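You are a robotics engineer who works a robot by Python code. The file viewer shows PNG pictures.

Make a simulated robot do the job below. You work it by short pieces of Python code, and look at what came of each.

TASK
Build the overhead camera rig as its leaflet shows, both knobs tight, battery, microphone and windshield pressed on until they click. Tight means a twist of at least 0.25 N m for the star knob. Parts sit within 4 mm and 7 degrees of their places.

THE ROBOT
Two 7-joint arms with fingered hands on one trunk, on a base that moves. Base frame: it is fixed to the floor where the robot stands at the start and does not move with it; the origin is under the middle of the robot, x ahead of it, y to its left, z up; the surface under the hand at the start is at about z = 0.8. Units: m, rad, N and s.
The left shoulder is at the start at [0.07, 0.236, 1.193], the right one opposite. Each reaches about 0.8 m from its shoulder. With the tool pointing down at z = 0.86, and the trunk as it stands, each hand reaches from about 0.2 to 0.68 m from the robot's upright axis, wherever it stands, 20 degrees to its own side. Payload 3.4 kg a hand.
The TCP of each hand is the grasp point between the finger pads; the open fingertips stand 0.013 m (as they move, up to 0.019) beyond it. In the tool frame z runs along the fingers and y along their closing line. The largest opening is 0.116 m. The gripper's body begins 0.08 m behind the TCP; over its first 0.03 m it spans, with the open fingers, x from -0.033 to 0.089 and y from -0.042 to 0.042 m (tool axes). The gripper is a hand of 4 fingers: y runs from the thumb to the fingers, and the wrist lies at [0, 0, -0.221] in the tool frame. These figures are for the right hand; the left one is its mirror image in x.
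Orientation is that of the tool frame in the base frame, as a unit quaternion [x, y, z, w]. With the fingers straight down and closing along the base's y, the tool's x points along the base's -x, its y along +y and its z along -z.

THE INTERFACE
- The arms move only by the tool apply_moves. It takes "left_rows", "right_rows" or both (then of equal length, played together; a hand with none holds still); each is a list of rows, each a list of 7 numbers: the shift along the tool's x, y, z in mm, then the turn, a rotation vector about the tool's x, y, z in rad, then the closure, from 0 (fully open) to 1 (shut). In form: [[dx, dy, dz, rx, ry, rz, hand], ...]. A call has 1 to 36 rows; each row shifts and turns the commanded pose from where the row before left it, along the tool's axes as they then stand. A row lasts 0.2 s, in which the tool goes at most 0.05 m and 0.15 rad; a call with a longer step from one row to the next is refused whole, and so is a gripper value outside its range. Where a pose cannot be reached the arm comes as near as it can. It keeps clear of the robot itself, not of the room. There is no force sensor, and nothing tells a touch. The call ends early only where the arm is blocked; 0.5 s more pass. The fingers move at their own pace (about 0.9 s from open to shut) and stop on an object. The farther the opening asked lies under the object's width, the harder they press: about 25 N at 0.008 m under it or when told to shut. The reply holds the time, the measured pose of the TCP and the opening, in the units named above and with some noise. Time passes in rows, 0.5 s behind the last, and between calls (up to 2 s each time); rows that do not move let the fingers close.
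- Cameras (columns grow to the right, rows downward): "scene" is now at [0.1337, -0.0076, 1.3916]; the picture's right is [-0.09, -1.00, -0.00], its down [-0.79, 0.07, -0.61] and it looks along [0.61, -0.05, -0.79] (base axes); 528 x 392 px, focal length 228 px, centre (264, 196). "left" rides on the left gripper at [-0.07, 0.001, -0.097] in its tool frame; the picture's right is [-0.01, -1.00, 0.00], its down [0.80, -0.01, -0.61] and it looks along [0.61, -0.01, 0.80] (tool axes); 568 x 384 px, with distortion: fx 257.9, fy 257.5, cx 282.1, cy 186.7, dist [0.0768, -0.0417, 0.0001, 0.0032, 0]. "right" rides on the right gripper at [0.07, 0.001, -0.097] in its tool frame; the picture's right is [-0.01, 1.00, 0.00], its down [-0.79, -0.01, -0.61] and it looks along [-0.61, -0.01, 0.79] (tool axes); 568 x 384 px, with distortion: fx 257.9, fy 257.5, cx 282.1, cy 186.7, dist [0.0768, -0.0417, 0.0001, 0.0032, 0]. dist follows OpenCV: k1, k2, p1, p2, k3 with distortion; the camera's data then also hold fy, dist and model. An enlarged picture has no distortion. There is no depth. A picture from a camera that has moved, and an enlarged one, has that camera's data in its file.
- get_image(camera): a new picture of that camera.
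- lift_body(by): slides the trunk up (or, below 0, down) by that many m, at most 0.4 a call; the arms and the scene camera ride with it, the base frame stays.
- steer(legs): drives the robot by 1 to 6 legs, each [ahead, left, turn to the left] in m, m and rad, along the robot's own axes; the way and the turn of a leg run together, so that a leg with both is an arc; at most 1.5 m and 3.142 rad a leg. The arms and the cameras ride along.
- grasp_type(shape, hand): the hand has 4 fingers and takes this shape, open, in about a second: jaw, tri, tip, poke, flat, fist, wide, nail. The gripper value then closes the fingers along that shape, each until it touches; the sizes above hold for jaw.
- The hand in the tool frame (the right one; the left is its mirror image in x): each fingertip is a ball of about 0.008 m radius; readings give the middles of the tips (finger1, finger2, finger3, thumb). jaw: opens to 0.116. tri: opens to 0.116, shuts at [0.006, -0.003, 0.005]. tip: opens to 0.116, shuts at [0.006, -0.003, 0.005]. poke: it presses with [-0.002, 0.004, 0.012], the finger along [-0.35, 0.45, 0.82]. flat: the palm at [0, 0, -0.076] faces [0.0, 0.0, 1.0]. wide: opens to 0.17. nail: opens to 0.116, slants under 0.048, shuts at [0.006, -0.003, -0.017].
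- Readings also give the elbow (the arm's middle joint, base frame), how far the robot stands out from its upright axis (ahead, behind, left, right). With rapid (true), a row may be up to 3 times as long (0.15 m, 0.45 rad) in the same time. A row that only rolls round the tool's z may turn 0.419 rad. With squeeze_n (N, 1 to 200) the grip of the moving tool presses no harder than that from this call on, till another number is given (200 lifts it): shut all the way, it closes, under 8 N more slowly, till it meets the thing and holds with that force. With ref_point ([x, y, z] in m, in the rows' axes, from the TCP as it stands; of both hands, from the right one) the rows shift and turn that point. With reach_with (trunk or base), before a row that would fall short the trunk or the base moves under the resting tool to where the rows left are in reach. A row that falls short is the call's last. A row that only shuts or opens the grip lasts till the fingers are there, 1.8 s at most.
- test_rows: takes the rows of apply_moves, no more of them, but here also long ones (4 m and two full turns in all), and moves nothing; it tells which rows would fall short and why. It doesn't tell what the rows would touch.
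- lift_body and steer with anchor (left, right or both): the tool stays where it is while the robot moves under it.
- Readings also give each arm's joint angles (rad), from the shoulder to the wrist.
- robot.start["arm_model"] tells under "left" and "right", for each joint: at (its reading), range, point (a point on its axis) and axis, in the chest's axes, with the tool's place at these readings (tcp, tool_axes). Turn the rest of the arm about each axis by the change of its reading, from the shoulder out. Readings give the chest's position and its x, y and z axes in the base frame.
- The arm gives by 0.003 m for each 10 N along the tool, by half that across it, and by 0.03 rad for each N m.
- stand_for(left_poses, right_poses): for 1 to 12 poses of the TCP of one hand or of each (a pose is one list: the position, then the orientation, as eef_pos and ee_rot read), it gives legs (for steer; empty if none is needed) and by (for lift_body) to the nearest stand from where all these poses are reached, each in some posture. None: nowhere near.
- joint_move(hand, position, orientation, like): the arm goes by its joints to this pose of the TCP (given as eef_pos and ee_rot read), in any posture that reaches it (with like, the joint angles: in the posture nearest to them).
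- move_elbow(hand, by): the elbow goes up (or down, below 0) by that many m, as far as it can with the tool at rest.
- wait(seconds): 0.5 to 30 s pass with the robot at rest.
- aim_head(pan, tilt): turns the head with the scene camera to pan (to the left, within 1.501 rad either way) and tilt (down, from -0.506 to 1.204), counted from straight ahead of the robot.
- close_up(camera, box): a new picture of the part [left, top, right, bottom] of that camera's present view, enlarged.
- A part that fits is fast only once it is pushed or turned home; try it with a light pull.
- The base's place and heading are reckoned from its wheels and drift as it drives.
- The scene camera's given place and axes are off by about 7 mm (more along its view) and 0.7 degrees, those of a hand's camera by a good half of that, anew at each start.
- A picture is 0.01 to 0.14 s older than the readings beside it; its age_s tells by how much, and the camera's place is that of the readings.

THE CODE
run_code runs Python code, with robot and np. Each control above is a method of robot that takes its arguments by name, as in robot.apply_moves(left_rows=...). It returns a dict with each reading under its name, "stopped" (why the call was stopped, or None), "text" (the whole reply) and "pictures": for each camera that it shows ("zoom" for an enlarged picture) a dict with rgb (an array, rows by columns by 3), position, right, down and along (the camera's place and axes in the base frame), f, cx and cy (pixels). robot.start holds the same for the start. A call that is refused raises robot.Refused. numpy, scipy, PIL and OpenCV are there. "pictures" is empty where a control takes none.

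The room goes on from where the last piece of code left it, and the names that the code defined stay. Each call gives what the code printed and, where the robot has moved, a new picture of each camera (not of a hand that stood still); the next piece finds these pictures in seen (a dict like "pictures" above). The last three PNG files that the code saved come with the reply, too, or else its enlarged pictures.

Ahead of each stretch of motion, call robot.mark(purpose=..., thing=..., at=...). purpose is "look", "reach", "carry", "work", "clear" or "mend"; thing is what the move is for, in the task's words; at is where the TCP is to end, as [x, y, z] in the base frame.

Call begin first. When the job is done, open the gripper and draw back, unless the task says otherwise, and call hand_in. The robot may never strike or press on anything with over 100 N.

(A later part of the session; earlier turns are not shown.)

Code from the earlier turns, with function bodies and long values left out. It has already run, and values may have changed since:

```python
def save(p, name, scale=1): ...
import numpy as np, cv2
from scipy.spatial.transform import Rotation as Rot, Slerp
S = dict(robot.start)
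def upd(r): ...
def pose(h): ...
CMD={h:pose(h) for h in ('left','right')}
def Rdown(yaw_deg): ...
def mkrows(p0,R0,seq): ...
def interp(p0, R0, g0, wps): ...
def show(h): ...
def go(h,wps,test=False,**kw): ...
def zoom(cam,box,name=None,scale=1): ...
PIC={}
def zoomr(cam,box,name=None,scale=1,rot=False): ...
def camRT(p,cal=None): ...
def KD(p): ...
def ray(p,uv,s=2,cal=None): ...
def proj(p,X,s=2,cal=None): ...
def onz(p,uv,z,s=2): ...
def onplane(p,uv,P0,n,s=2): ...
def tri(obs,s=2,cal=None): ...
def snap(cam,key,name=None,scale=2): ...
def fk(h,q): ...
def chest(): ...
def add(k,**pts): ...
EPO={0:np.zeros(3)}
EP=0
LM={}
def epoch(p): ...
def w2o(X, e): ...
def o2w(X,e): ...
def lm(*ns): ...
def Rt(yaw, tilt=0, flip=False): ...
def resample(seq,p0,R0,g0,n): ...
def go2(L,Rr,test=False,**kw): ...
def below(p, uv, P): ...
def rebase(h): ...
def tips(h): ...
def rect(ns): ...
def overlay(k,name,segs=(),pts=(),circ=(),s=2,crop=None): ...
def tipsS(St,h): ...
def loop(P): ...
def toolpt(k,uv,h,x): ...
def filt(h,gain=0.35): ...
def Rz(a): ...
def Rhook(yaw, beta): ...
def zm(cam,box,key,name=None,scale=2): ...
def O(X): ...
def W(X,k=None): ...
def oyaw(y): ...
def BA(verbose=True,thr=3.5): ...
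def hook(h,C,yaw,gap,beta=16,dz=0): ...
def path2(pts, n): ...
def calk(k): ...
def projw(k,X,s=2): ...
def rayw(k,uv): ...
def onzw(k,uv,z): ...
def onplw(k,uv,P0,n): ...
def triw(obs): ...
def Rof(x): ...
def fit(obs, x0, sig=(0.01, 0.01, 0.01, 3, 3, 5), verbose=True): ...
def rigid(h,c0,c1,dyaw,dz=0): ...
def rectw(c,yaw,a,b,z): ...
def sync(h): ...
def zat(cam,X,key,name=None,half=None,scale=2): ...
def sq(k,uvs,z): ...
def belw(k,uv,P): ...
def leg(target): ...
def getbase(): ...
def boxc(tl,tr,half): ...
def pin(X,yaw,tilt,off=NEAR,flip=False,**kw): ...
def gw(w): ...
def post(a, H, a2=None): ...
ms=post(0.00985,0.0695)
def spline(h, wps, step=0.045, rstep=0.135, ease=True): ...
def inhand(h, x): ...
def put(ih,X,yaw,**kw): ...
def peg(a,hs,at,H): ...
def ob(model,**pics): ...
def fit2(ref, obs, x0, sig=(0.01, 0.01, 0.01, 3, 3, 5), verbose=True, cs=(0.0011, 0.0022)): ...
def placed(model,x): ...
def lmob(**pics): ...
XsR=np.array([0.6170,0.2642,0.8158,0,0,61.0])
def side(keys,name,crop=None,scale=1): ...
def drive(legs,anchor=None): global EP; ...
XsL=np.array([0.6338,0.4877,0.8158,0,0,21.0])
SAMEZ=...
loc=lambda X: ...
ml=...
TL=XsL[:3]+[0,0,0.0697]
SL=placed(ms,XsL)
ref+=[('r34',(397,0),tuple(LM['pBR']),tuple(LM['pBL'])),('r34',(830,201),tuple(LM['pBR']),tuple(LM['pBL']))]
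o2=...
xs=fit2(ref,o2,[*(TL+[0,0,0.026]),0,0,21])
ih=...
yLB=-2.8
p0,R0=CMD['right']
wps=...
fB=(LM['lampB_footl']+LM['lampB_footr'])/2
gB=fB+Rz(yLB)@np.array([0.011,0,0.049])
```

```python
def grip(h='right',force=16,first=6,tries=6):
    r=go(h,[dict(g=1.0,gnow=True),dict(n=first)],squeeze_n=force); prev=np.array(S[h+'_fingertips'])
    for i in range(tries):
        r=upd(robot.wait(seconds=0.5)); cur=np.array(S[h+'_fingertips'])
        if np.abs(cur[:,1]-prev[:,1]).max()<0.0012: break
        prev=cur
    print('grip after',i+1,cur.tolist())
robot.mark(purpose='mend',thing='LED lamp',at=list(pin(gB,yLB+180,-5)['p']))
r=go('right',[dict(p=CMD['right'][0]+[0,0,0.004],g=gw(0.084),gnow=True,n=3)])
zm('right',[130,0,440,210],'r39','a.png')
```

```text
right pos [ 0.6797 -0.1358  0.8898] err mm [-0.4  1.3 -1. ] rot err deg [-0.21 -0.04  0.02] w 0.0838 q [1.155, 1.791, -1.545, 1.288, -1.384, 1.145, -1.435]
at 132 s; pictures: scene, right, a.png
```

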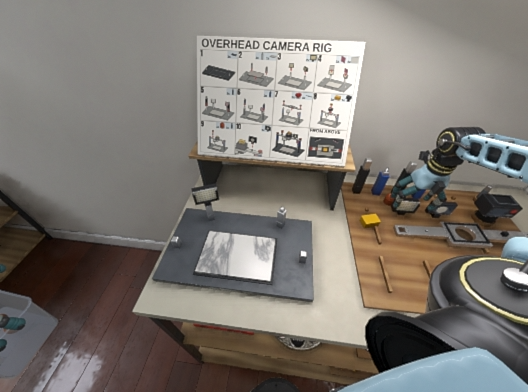

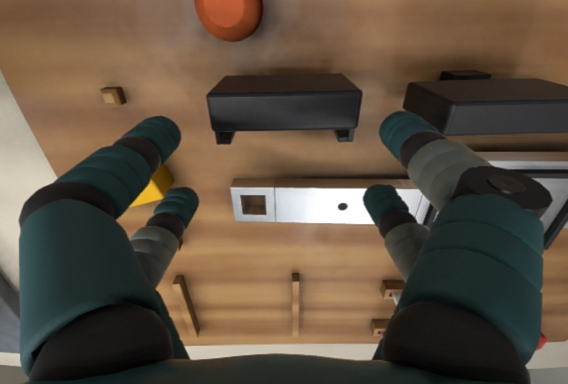

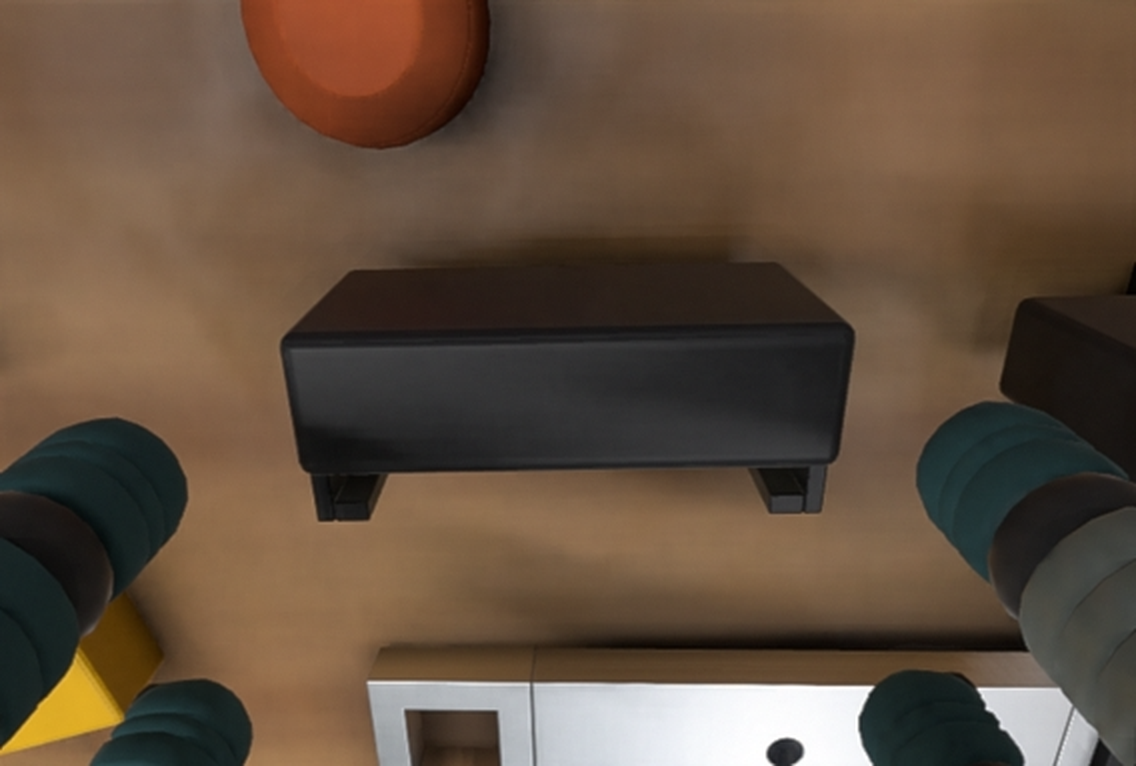

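```python
gB=fB+Rz(yLB)@np.array([0.011,-0.002,0.046])
r=go('right',[pin(gB,yLB+180,-5,n=3)]); grip(force=16,first=8)
zm('right',[130,0,440,210],'r37')
robot.mark(purpose='carry',thing='LED lamp',at=[0.60,0.27,0.94])
r=go('right',[pin(gB+[0,0,0.025],yLB+180,-5,n=3)]); print(S['right_fingertips'])
zm('right',[130,0,440,210],'r38'); side(['r37','r38'],'a.png')
```

```text
right pos [ 0.6802 -0.1395  0.8584] err mm [ 0.2 -0.4 -0.4] rot err deg [-0.21  0.08  0.02] w 0.0838 q [1.119, 1.742, -1.613, 1.234, -1.332, 1.052, -1.464]
right pos [ 0.6801 -0.1395  0.8585] err mm [ 0.1 -0.4 -0.3] rot err deg [-0.21 -0.04  0.02] w 0.0472 q [1.117, 1.742, -1.613, 1.236, -1.333, 1.051, -1.464]
grip after 3 [[0.0187, 0.0421, 0.0055], [-0.0189, 0.0039, 0.0046], [-0.0194, -0.0047, 0.0035], [0.0181, -0.0385, 0.0039]]
right pos [ 0.6814 -0.1385  0.8817] err mm [ 1.4  0.6 -2.1] rot err deg [-0.21 -0.04  0.02] w 0.0405 q [1.129, 1.778, -1.55, 1.269, -1.365, 1.119, -1.449]
[[0.0187, 0.0421, 0.0055], [-0.0189, 0.0039, 0.0046], [-0.0194, -0.0047, 0.0035], [0.0181, -0.0385, 0.0039]]
at 139 s; pictures: scene, right, a.png
```

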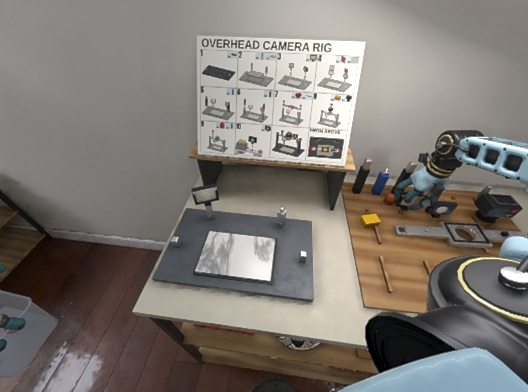

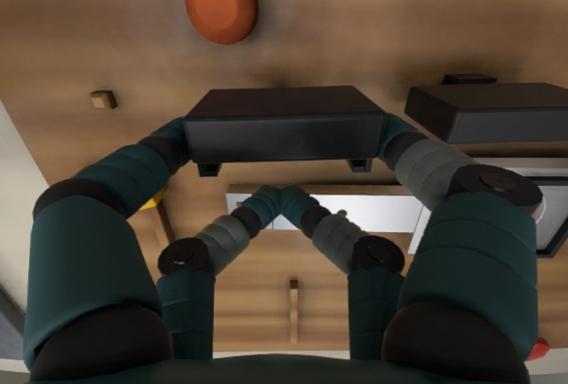

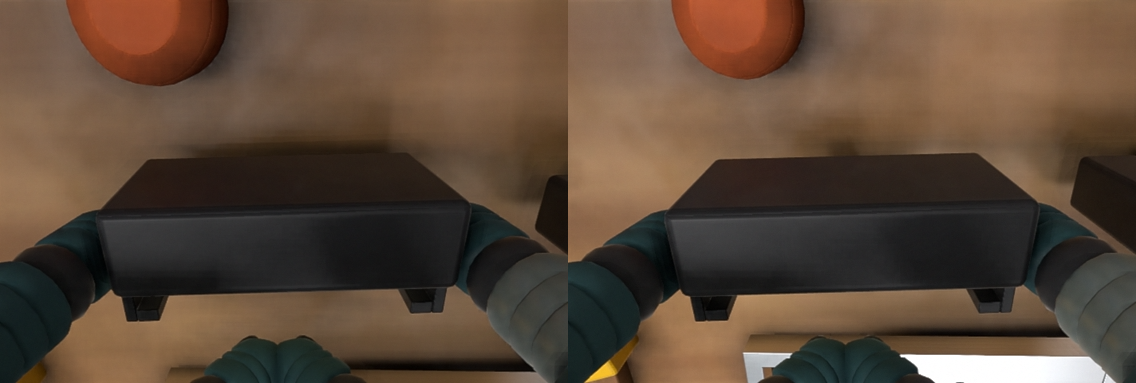

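```python
XsR[:3]=LM['sR']-[0,0,0.0232]; XsL[:3]=LM['sL']-[0,0,0.0232]; print(XsR,XsL)
xs=np.r_[fB+Rz(yLB)@[0.010,0,0.0245],0,0,yLB]; ih=inhand('right',xs)
TR=XsR[:3]+[0,0,0.0697]
wps=spline('right',[put(ih,[0.688,-0.135,0.868],yLB),put(ih,[0.61,-0.06,0.915],-8),put(ih,[0.575,0.12,0.932],-20),put(ih,[0.605,0.245,0.928],-29),put(ih,TR+[0,0,0.026],-29)])
go('right',wps,test=True)
r=go('right',wps)
zm('right',[150,0,420,190],'r40','a.png'); zat('scene',TR+[0,0,0.03],'s40','b.png'); zat('left',TR+[0,0,0.03],'l40','c.png')
```

```text
[ 0.6165  0.2642  0.8173  0.      0.     61.    ] [ 0.633   0.4877  0.8173  0.      0.     21.    ]
14 every row is in reach
right fingertips at the last pose, as now bent (base frame): [[0.596, 0.225, 0.958], [0.581, 0.276, 0.956], [0.586, 0.285, 0.956], [0.634, 0.296, 0.959]]
right pos [0.6006 0.2727 0.9613] err mm [ 0.7  1.9 -1. ] rot err deg [ 0.04  0.13 -0.03] w 0.0405 q [1.141, 1.133, -1.101, 1.897, -1.799, 1.719, 0.253]
at 143 s; pictures: scene, right, a.png, b.png, c.png
```

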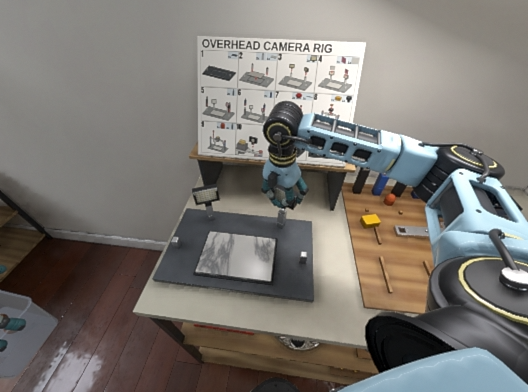

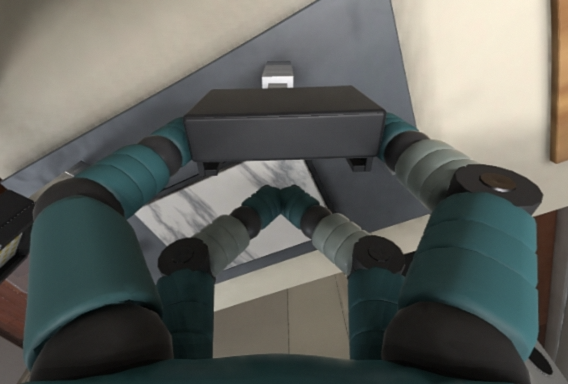

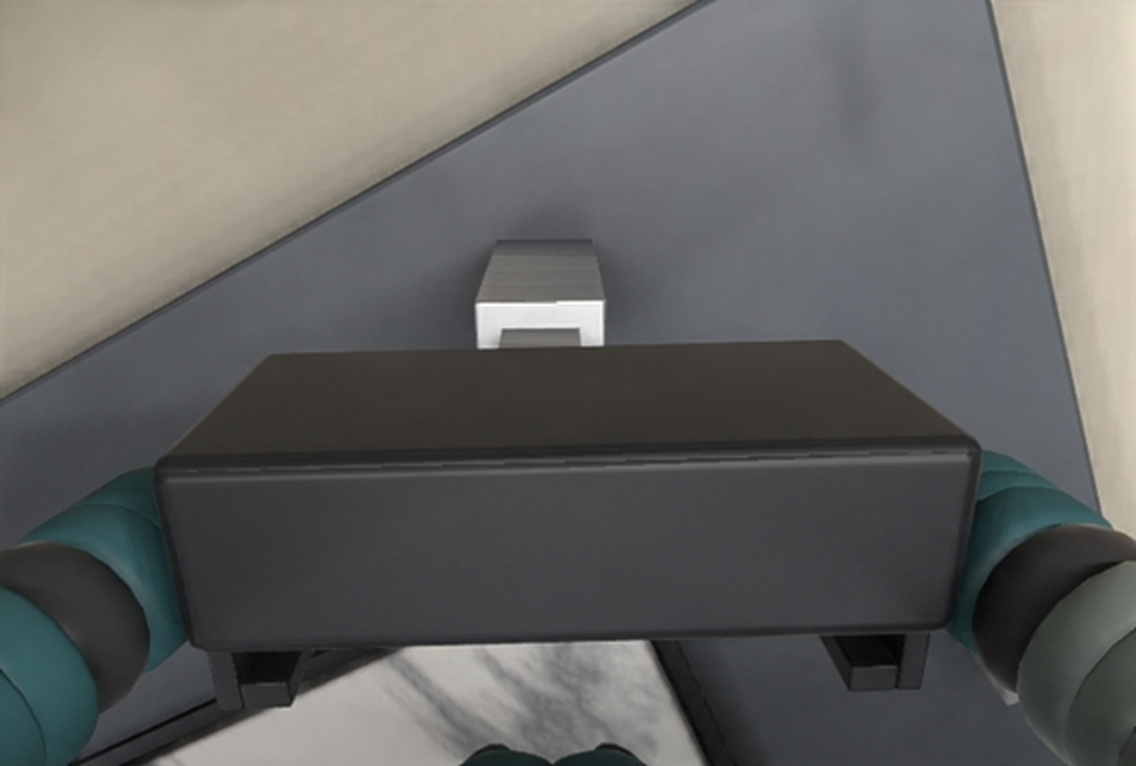

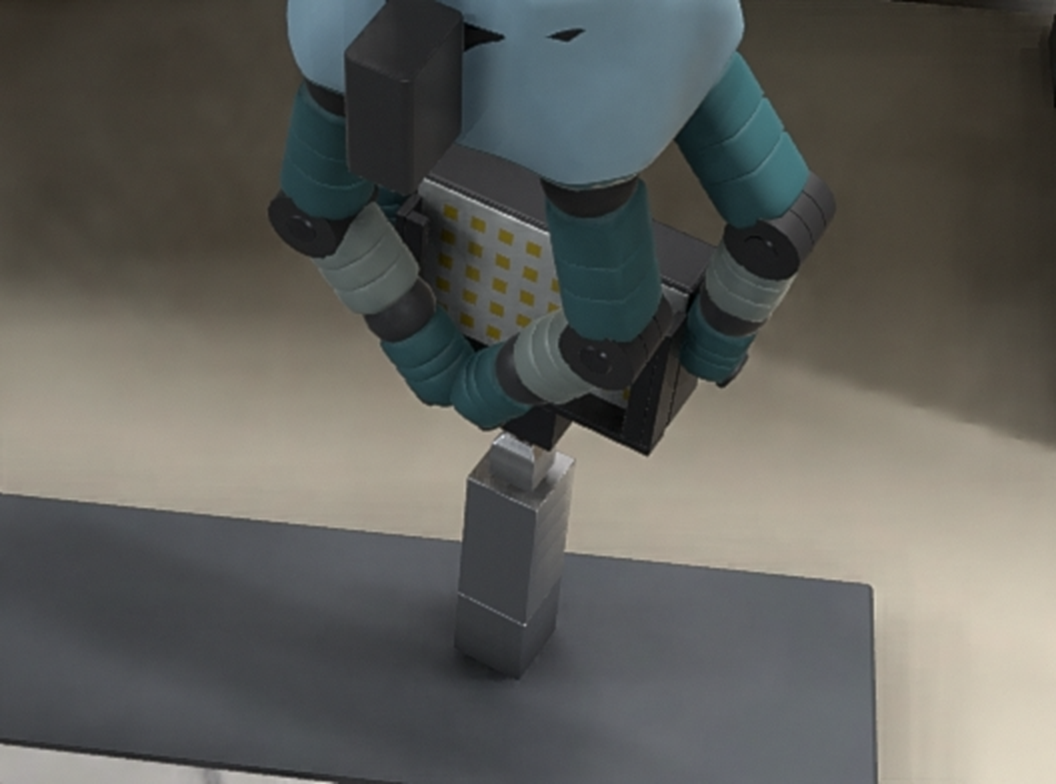

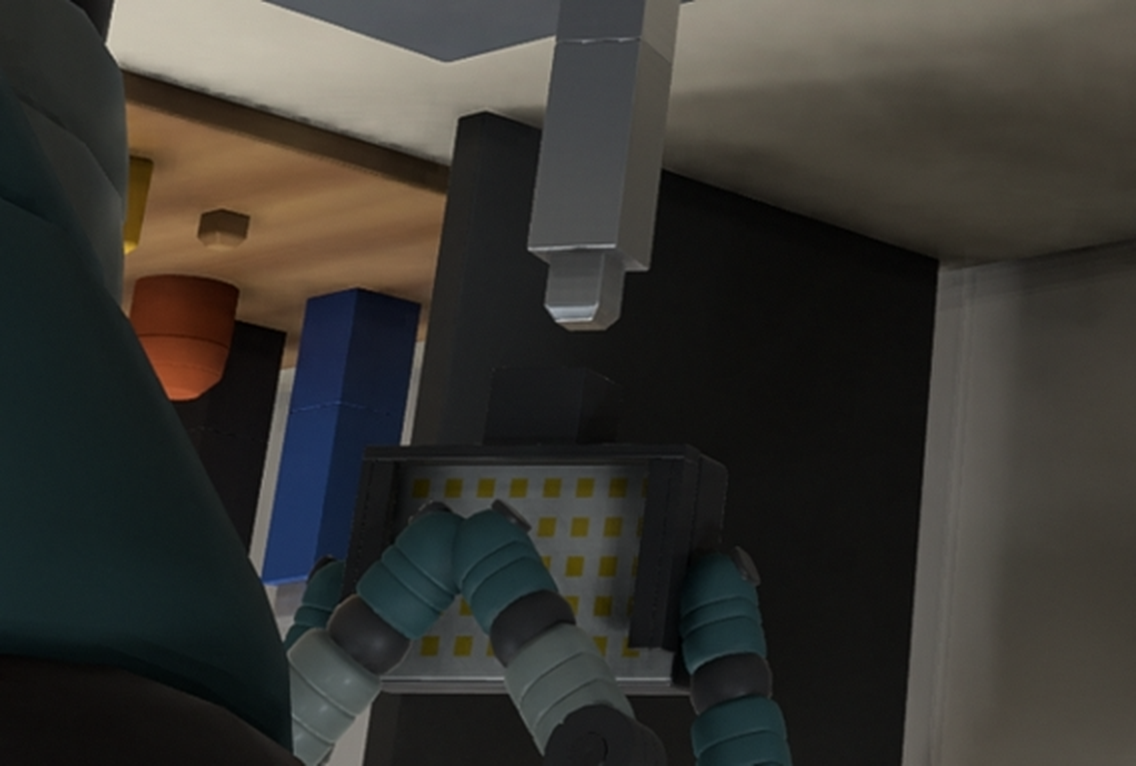

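```python
SR=placed(ms,[*XsR[:3],0,0,-29])
ref=ob(SR,r40=dict(TKL=(475,302),TKR=(605,300),BKL=(497,240),BKR=(591,239)),s40=dict(TFL=(468,476),TFR=(536,506),TKR=(575,459)),l40=dict(TFL=(616,247),TFR=(528,249),TKL=(649,269)))
o2=ob(ml,r40=dict(rtL=(219,710),rtR=(920,688),bbL=(268,354),bbR=(843,340)),s40=dict(footR=(552,450),footKR=(573,421),rbR=(647,456),rtL=(397,211)),l40=dict(footL=(584,368),footR=(493,371),footKL=(617,385),rbL=(686,444),rbR=(365,447),rtL=(665,647)))
xs=fit2(ref,o2,[*(TR+[0,0,0.026]),0,0,-29]); print((xs[:3]-TR)*1000)
if np.linalg.norm((xs[:3]-TR)[:2])<0.006:
    ih=inhand('right',xs)
    r=go('right',[put(ih,TR+[0,0,0.018],-29,n=2),put(ih,TR+[0,0,0.004],-29,n=4)]); print(S['right_fingertips'])
    zat('left',TR+[0,0,0.02],'l41'); zm('right',[150,0,420,190],'r41'); side(['l41','r41'],'a.png')
```

```text
pos [0.6131 0.2634 0.9117] tilt x,y, yaw [  2.01   1.85 -28.76] sd [0.2 0.2 0.2] [0.2  0.27 0.2 ]
  rms 4.2 big [('s40', (536, 506), [-1.0, 5.0]), ('r40', (219, 710), [-4.0, -8.0]), ('r40', (920, 688), [2.0, -5.0]), ('r40', (268, 354), [-1.0, 8.0]), ('r40', (843, 340), [4.0, 7.0]), ('s40', (552, 450), [-5.0, 5.0]), ('s40', (573, 421), [13.0, -16.0]), ('l40', (493, 371), [1.0, -4.0]), ('l40', (617, 385), [4.0, -2.0])]
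[-3.4623 -0.8112 24.745 ]
right pos [0.6004 0.2745 0.9401] err mm [-1.4  1.1 -0.7] rot err deg [0.26 0.06 0.12] w 0.0405 q [1.115, 1.105, -1.138, 1.892, -1.876, 1.698, 0.276]
[[0.0187, 0.0421, 0.0055], [-0.0189, 0.0039, 0.0046], [-0.0194, -0.0047, 0.0035], [0.0181, -0.0385, 0.0039]]
at 145 s; pictures: scene, right, a.png
```

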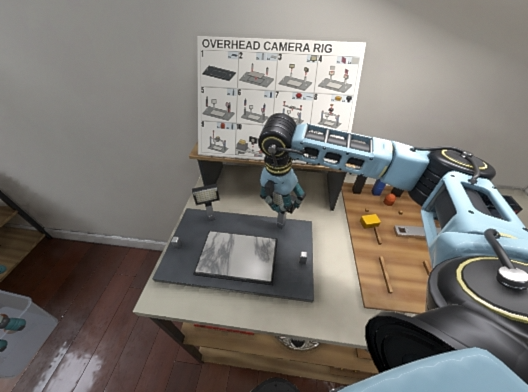

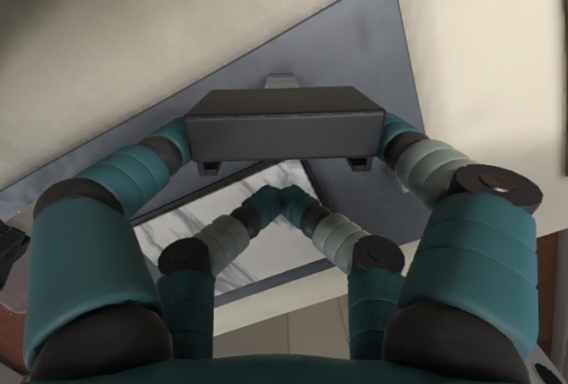

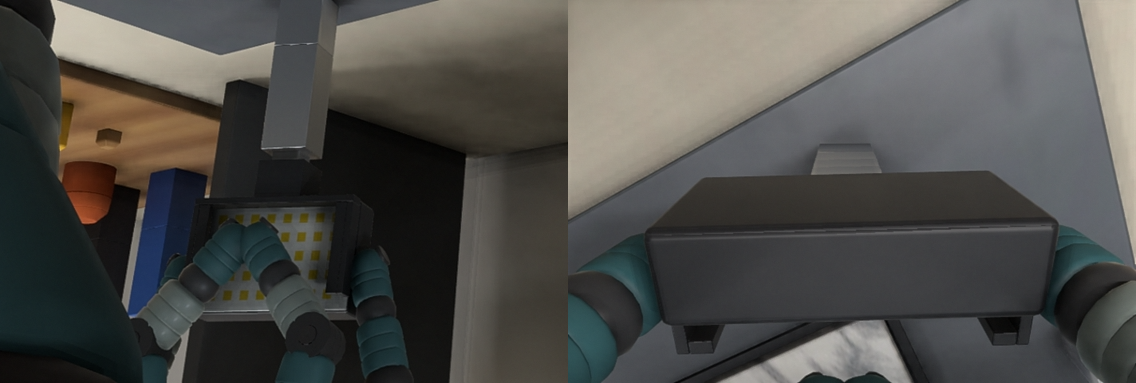

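```python
r=go('right',[put(ih,TR+[0,0,-0.0012],-29,n=2),dict(g=gw(0.088),gnow=True)])
add('r3',white_tr=(670,597),white_tlb=(932,617),white_trb=(670,611),pink_tl=(942,297),pink_tr=(641,291),pink_tlb=(942,314),pink_trb=(641,305))
add('l3a',white_tr=(406,746),white_tlb=(424,632),white_trb=(418,746),pink_tl=(164,634),pink_tr=(190,747),pink_tlb=(176,634),pink_trb=(198,747))
SAMEZ+=[['white_tl','white_tr','white_tlb','white_trb'],['pink_tl','pink_tr','pink_tlb','pink_trb']]
BA(); lm('white_tl','white_tr','white_tlb','white_trb','pink_tl','pink_tr','pink_tlb','pink_trb','tFL')
cW,yW,tW,wW=rect(['white_tl','white_tr','white_trb','white_tlb']); cP,yP,tP,wP=rect(['pink_tl','pink_tr','pink_trb','pink_tlb']); print(cW,yW,tW,wW,cP,yP,tP,wP)
MID=np.array([0,-0.0008,0.0045])
gW=cW-[0,0,0.0075]
robot.mark(purpose='reach',thing='white filter',at=list(pin(gW,yW+90,0,MID)['p']))
p0,R0=CMD['right']
wps=spline('right',[dict(p=p0+[0,0,0.04]),pin([0.545,0.17,0.985],135,0,MID),pin([0.50,-0.10,0.95],100,0,MID,g=gw(0.03)),pin(gW+[0,0,0.035],yW+90,0,MID,g=gw(0.022))])
r=go('right',wps); filt('right',0.4)
zm('right',[150,0,420,210],'r42','a.png'); zat('scene',TR+[0,0,0.02],'s42','b.png'); zat('scene',TL+[0,0,0.02],'s42b','c.png'); zat('left',TL+[0,0,0.035],'l42'); zat('left',TR+[0,0,0.035],'l42r')
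```

```text
right pos [0.6023 0.273  0.9344] err mm [ 0.5 -0.4 -1.2] rot err deg [0.26 0.06 0.12] w 0.089 q [1.105, 1.107, -1.143, 1.892, -1.885, 1.684, 0.276]
scene [ 2.1 -2.3  6.7] [0.24 0.6  0.11] sd [0.9 1.1 0.9] [0.08 0.07 0.05]
right [0.8 2.2 3.8] [ 0.1 -0.1  0.4] sd [0.4 0.8 0.7] [0.09 0.09 0.07]
left [-1.5  2.4 -6.7] [-0.14 -0.1  -0.4 ] sd [0.5 0.7 0.8] [0.08 0.08 0.07]
epoch 3 [ 1.5 -2.9] 0.32
rms 0.97 n 790
  big s18 blueB_tl [-3.6 -1.7]
  big s18 mic [-5.2  4.2]
  big s18 stB [ 3.7 -0.7]
  big t1 blueA_tl [-0.3  3.6]
white_tl [ 0.4932 -0.2359  0.8658] [0.5 0.5 1.1]
white_tr [ 0.4901 -0.2983  0.8659] [0.6 0.6 1.1]
white_tlb [ 0.4968 -0.2361  0.8658] [0.5 0.6 1.1]
white_trb [ 0.4939 -0.2988  0.8659] [0.6 0.6 1.1]
pink_tl [ 0.4232 -0.2328  0.8662] [0.5 0.5 1.1]
pink_tr [ 0.4208 -0.295   0.8662] [0.5 0.6 1.1]
pink_tlb [ 0.4266 -0.2329  0.8662] [0.5 0.5 1.1]
pink_trb [ 0.4235 -0.2953  0.8662] [0.5 0.6 1.1]
tFL [0.3893 0.0571 0.8098] [0.5 0.5 1. ]
[ 0.4935 -0.2673  0.8658] -2.7096460485995113 0.0037007927937843794 0.06267275979695111 [ 0.4236 -0.264   0.8662] -2.5223486084411952 0.003059192732012661 0.06238754885341196
right pos [ 0.4897 -0.2667  0.8964] err mm [-0.1  0.3 -1.4] rot err deg [ 0.08 -0.08  0.11] w 0.0229 q [1.255, 2.325, -1.794, 1.504, -1.299, 1.138, -0.246]
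at 152 s; pictures: scene, right, a.png, b.png, c.png
```

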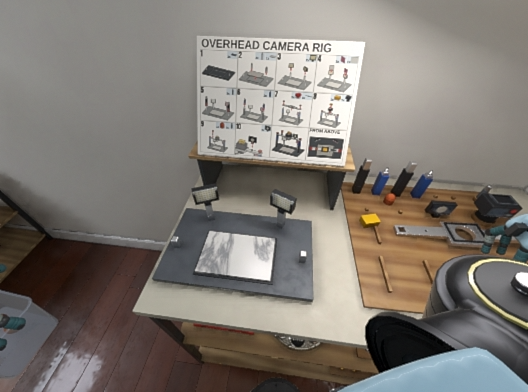

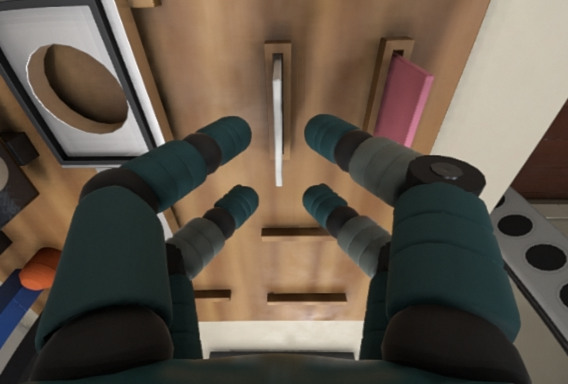

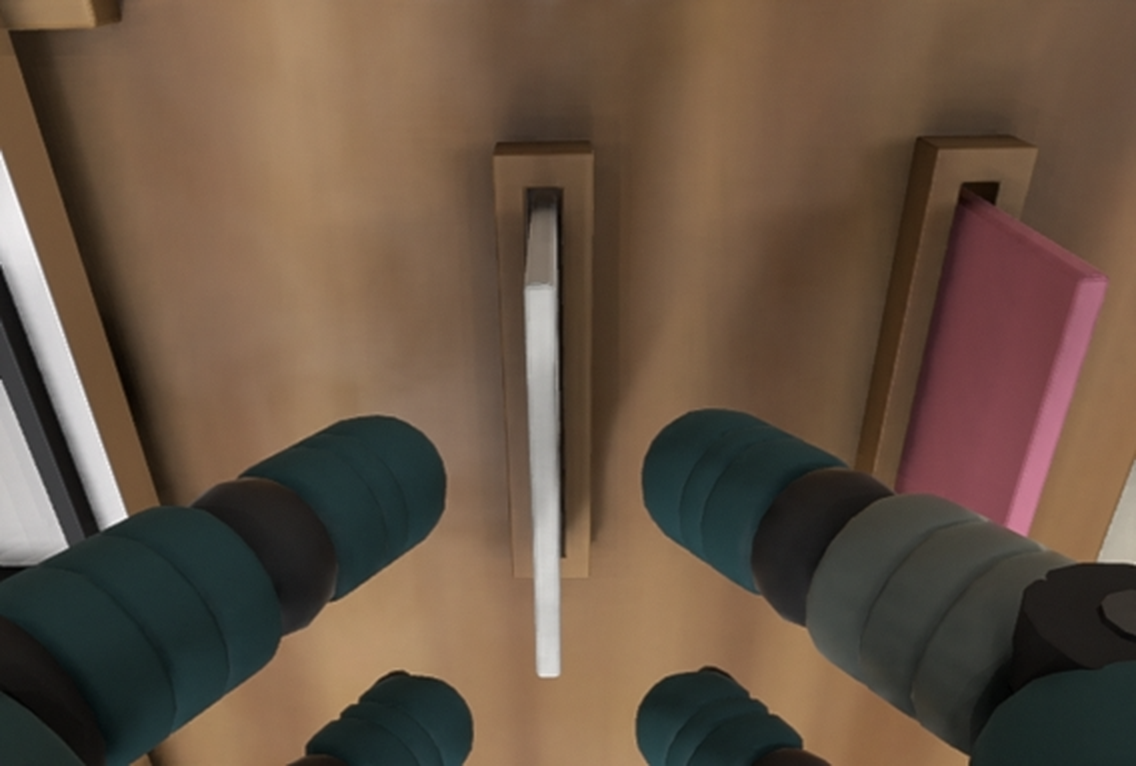

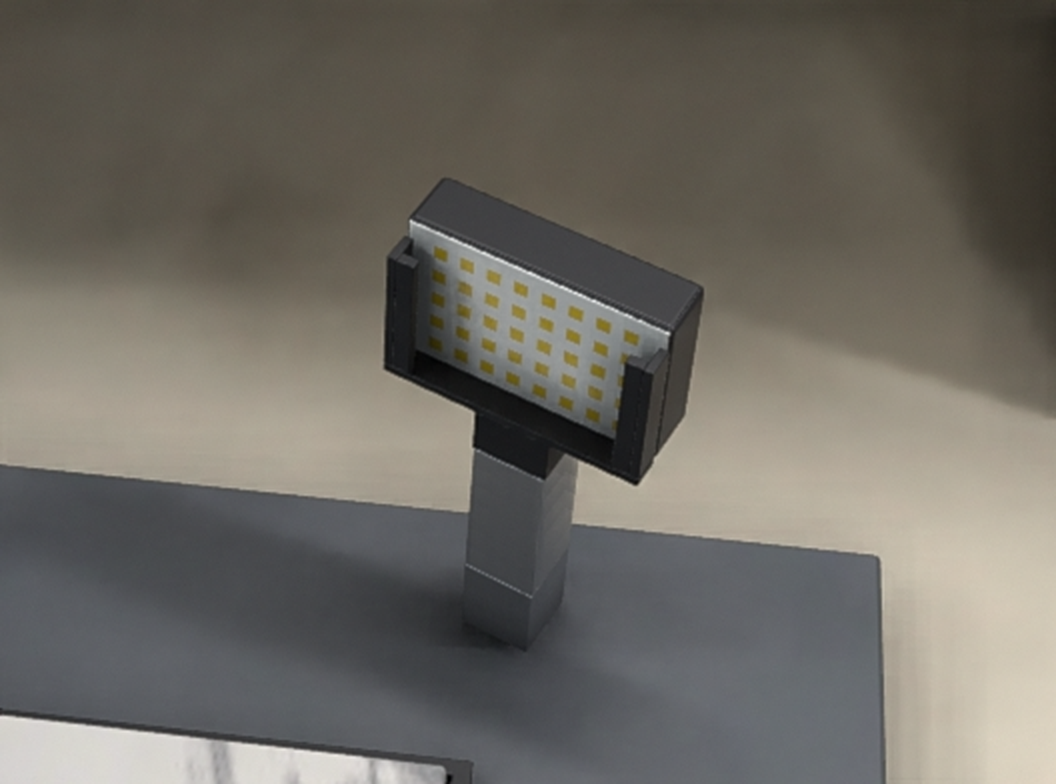

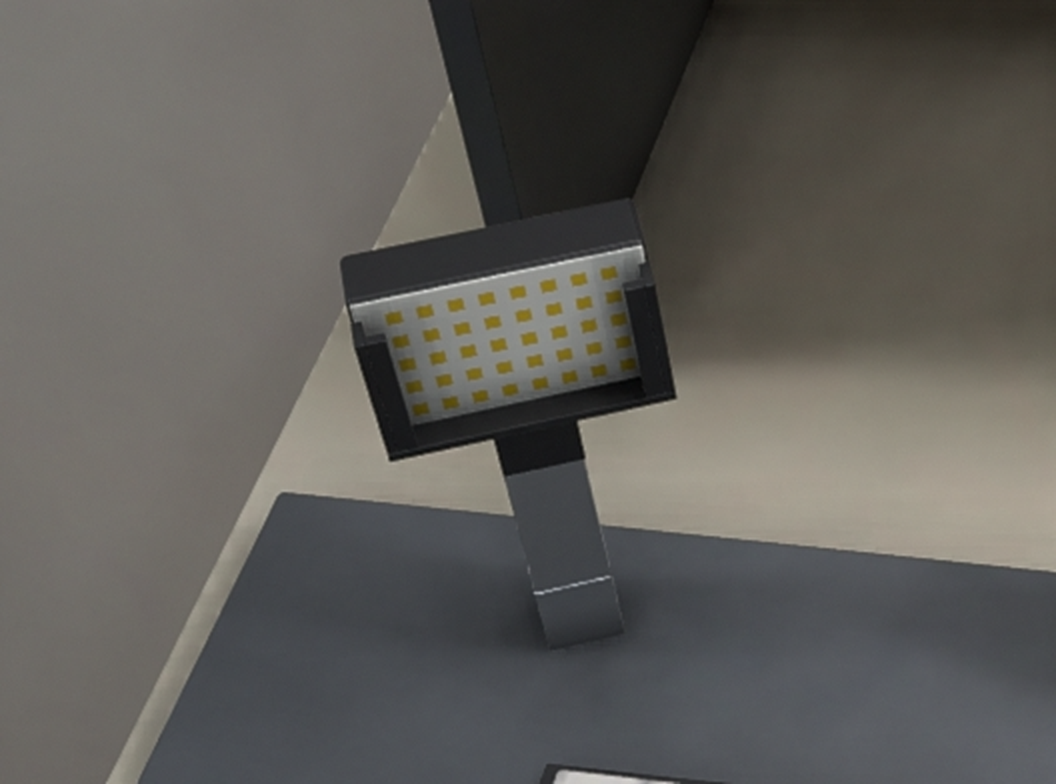

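```python
add('r42',white_tr=(556,286),white_trb=(525,286),white_tl=(560,677),white_tlb=(537,677),pink_tr=(1109,279),pink_trb=(1079,277)); BA(False)
cW,yW,tW,wW=rect(['white_tl','white_tr','white_trb','white_tlb']); cP,yP,tP,wP=rect(['pink_tl','pink_tr','pink_trb','pink_tlb']); print(cW,yW,tW,wW,cP,yP,tP,wP)
yW=yP=-2.8; gW=cW-[0,0,0.008]
r=go('right',[pin(gW,yW+90,0,MID,n=3)]); grip(force=12,first=3)
zm('right',[170,30,400,220],'r43')
robot.mark(purpose='carry',thing='white filter',at=[0.626,0.485,0.97])
r=go('right',[pin(gW+[0,0,0.025],yW+90,0,MID,n=3)]); print(S['right_fingertips'])
zm('right',[170,30,400,220],'r44'); side(['r43','r44'],'a.png',crop=(300,0,800,766),scale=2)
```

```text
[ 0.4934 -0.2672  0.8657] -2.8887530968530264 0.0038096189651719635 0.062439935094519526 [ 0.4235 -0.2639  0.866 ] -2.4925122804904296 0.0033915376128587685 0.062396437815328554
right pos [ 0.4901 -0.2645  0.8609] err mm [ 0.3  2.4 -1.3] rot err deg [ 0.08 -0.08  0.2 ] w 0.0229 q [1.312, 2.278, -1.908, 1.468, -1.318, 1.065, -0.246]
right pos [ 0.4902 -0.2648  0.8608] err mm [ 0.4  2.1 -1.4] rot err deg [ 0.08 -0.08  0.2 ] w 0.0012 q [1.312, 2.276, -1.908, 1.466, -1.318, 1.065, -0.246]
grip after 1 [[0.0191, 0.0084, 0.0046], [-0.0187, 0.0078, 0.0042], [-0.0187, -0.007, 0.0041], [0.0194, -0.0055, 0.0038]]
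right pos [ 0.4896 -0.2648  0.8853] err mm [-0.2  2.1 -1.9] rot err deg [ 0.08 -0.08  0.2 ] w 0.0012 q [1.271, 2.311, -1.829, 1.494, -1.306, 1.115, -0.246]
[[0.0191, 0.0084, 0.0046], [-0.0187, 0.0078, 0.0042], [-0.0187, -0.007, 0.0041], [0.0194, -0.0055, 0.0038]]
at 156 s; pictures: scene, right, a.png
```

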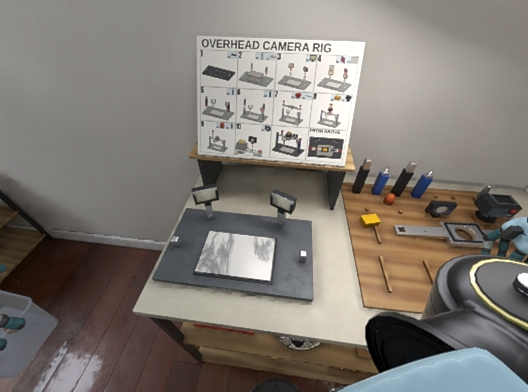

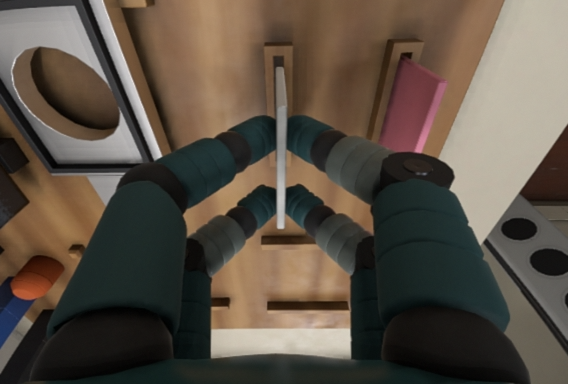

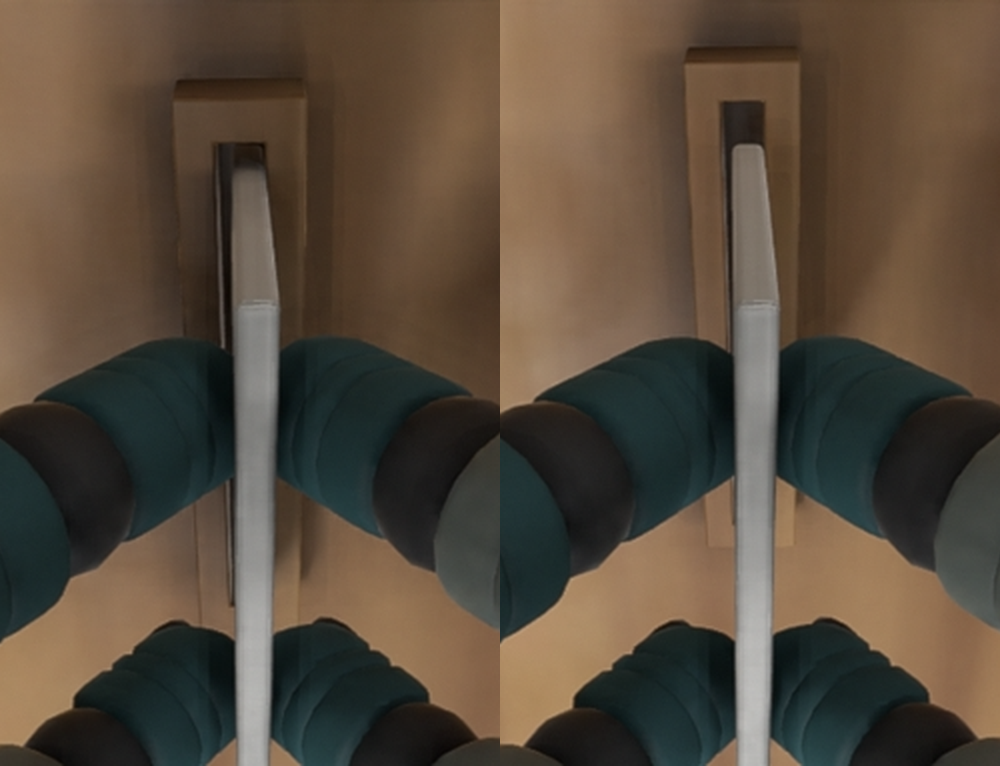

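```python
Pt=onzw('r44',(555,305),0.8657+0.0245); Pb=belw('r44',(548,145),Pt); print(Pt,Pb,Pt[2]-Pb[2])
HF=0.054
xs=np.array([cW[0],cW[1]+0.002,cW[2]-HF+0.0245,0,0,yW]); ih=inhand('right',xs)
def slot(T,yaw,z,dx=0): return T+Rz(yaw)@np.array([-0.0076+dx,0,z])
wps=spline('right',[put(ih,[0.493,-0.25,0.875],yW),put(ih,[0.49,0.05,0.95],6),put(ih,[0.56,0.40,0.975],19),put(ih,slot(TL,21,0.070,-0.002),21)])
go('right',wps,test=True)
r=go('right',wps)
zm('right',[170,0,400,240],'r45','a.png'); zat('scene',TL+[0,0,0.065],'s45','b.png'); zat('left',TL+[0,0,0.07],'l45','c.png')
```

```text
[ 0.4913 -0.2979  0.8902] [ 0.4924 -0.298   0.8331] 0.05714095367148775
21 every row is in reach
right fingertips at the last pose, as now bent (base frame): [[0.625, 0.462, 1.001], [0.613, 0.498, 1.001], [0.626, 0.503, 1.001], [0.638, 0.467, 1.001]]
right pos [0.6249 0.4838 1.0057] err mm [-1.3  2.1 -0.8] rot err deg [-0.28  0.2  -0.16] w 0.0008 q [1.506, 0.346, -1.311, 0.977, -1.758, 1.737, 0.859]
at 161 s; pictures: scene, right, a.png, b.png, c.png
```

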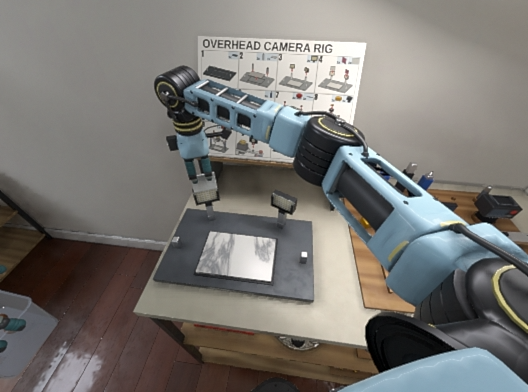

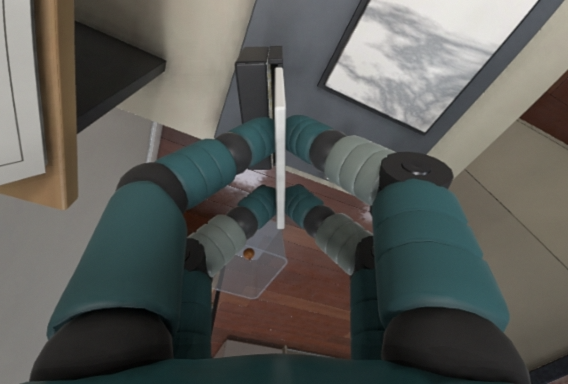

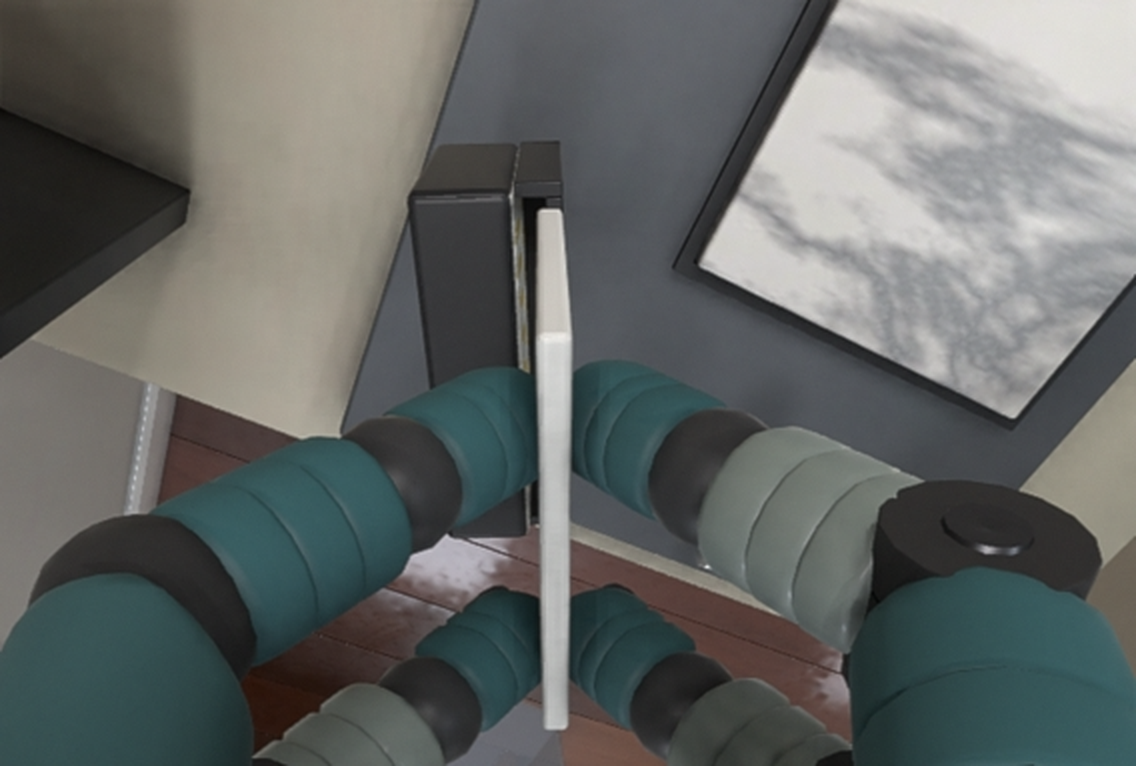

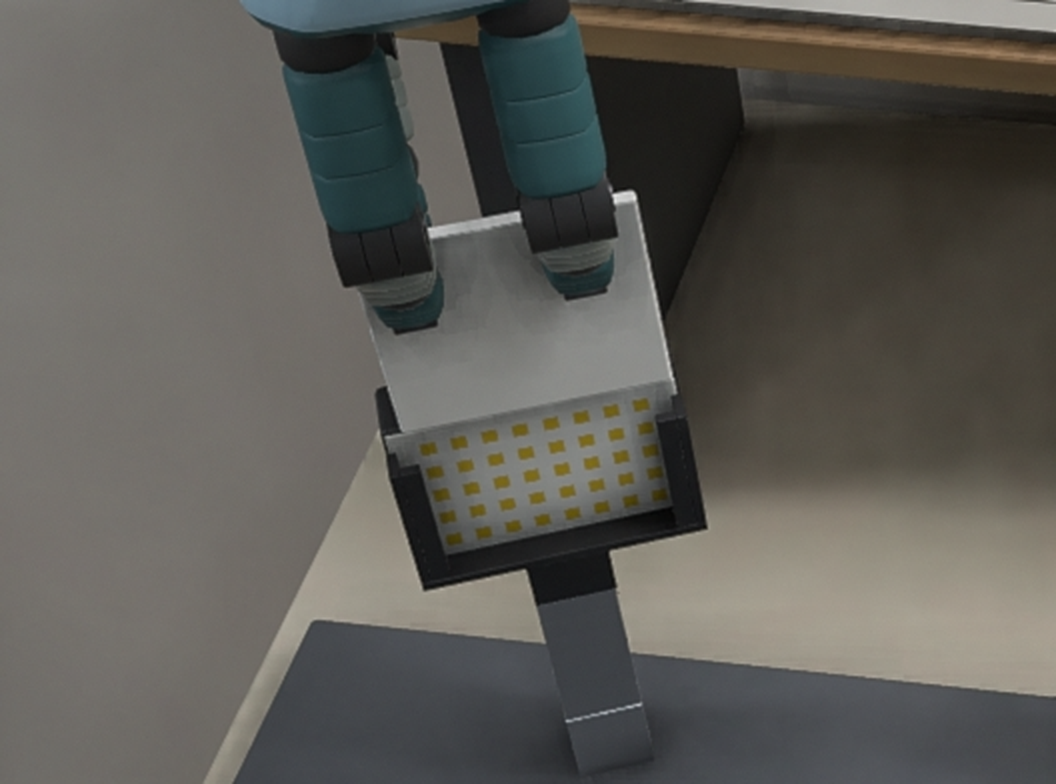

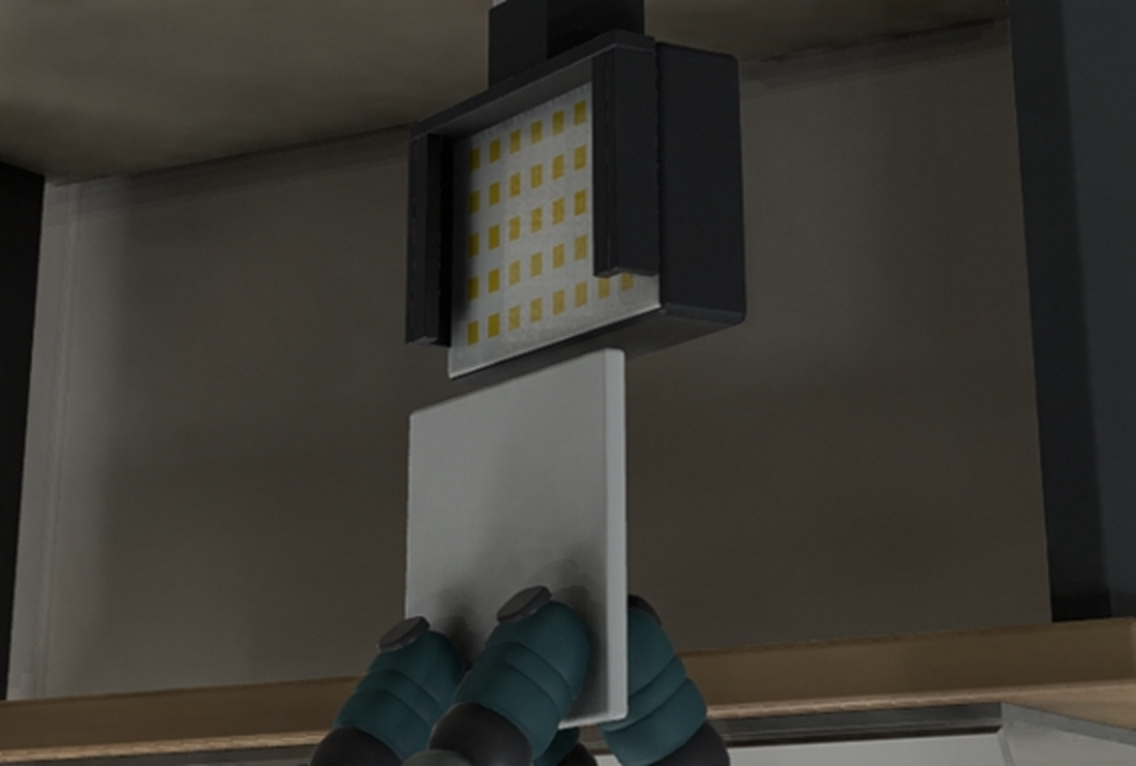

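```python
ml.update(fbL=(-.0050,.0347,.0563),fbR=(-.0050,-.0347,.0563),ftL=(-.0045,.0343,.0617),ftR=(-.0045,-.0343,.0617))
def box(ax,ay,H):
    return {n+f+s:(xx,yy,z) for n,z in (('T',H),('B',0)) for f,xx in (('F',-ax),('K',ax)) for s,yy in (('L',ay),('R',-ay))}
mf=box(0.0018,0.0310,0.0555)
lo=dict(r45=dict(rtR=(562,181),rbR=(559,141),fbR=(516,182)),s45=dict(rbL=(424,590),rbR=(707,528),rtL=(393,476),rtR=(688,416),footL=(539,606),footR=(615,588)),l45=dict(rbL=(617,31),rbR=(412,123),rtL=(613,274),rtR=(406,343),ftL=(661,308),ftR=(448,377),fbL=(658,275)))
xl=fit2(lmob(r45=dict(fBR=(1011,428))) [:0]+lmob(s45=dict(pBL=(313,620)),r45=dict(fBR=(673,268),fBL=(1011,428)))[:1],ob(ml,**lo),[*TL,0,0,21],sig=(.002,.002,.002,1.5,1.5,2))
o2=ob(mf,r45=dict(TFR=(571,337),TKR=(537,337),BFR=(562,210),BKR=(538,210),TFL=(568,728),TKL=(545,728)),s45=dict(BFL=(401,433),BFR=(670,380),TFR=(635,199)),l45=dict(BFL=(605,348),BKL=(624,352),BFR=(410,414),TFL=(609,719),TKL=(628,716)))
xs=fit2(ob(placed(ml,xl),**lo),o2,[*slot(TL,21,0.070,-0.002),0,0,21])
def rel(xa,xb): # pose of b in a's frame: mm, rotation vector in degrees
    Ra=Rof(xa); return (Ra.T@(xb[:3]-xa[:3])*1000).round(1), np.degrees(Rot.from_matrix(Ra.T@Rof(xb)).as_rotvec()).round(2)
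print(rel(xl,xs))
```

```text
pos [0.6335 0.4878 0.8877] tilt x,y, yaw [ 0.37  0.55 21.15] sd [0.7 0.5 0.8] [0.17 0.26 0.21]
  rms 1.4 big [('l45', (613, 274), [4.0, -4.0])]
pos [0.625  0.4822 0.9561] tilt x,y, yaw [-0.3  -0.48 20.08] sd [0.2 0.2 0.2] [0.15 0.21 0.18]
  rms 1.3 big [('l45', (613, 274), [4.0, -4.0])]
(array([-10.4,  -1.5,  68.4]), array([-0.99, -0.73, -1.07]))
at 161 s; pictures: none, as the robot has not moved
```

```python
def putR(ih,xref,off,**kw):
    t,Q=ih; Rr=Rof(xref); X=xref[:3]+Rr@np.array(off); R=Rz(-np.degrees(EPO[EP][2]))@Rr@Q.T; return dict(p=O(X)-R@t,R=R,**kw)
ih=inhand('right',xs)
r=go('right',[putR(ih,xl,[-0.0084,0,0.0598],n=2),putR(ih,xl,[-0.0073,0,0.0585],n=1),putR(ih,xl,[-0.0073,0,0.046],n=4)]); print(S['right_fingertips'])
zat('left',TL+[0,0,0.06],'l46'); zm('right',[170,0,400,240],'r46'); side(['l46','r46'],'a.png',crop=(300,0,800,766),scale=2)
```

```text
right pos [0.6284 0.4866 0.9835] err mm [-0.8  2.9 -0.6] rot err deg [-0.09 -0.18 -0.15] w 0.0008 q [1.47, 0.349, -1.316, 0.962, -1.761, 1.686, 0.822]
[[0.0191, 0.0084, 0.0046], [-0.0187, 0.0078, 0.0042], [-0.0187, -0.007, 0.0041], [0.0176, -0.0063, 0.0037]]
at 164 s; pictures: scene, right, a.png
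```

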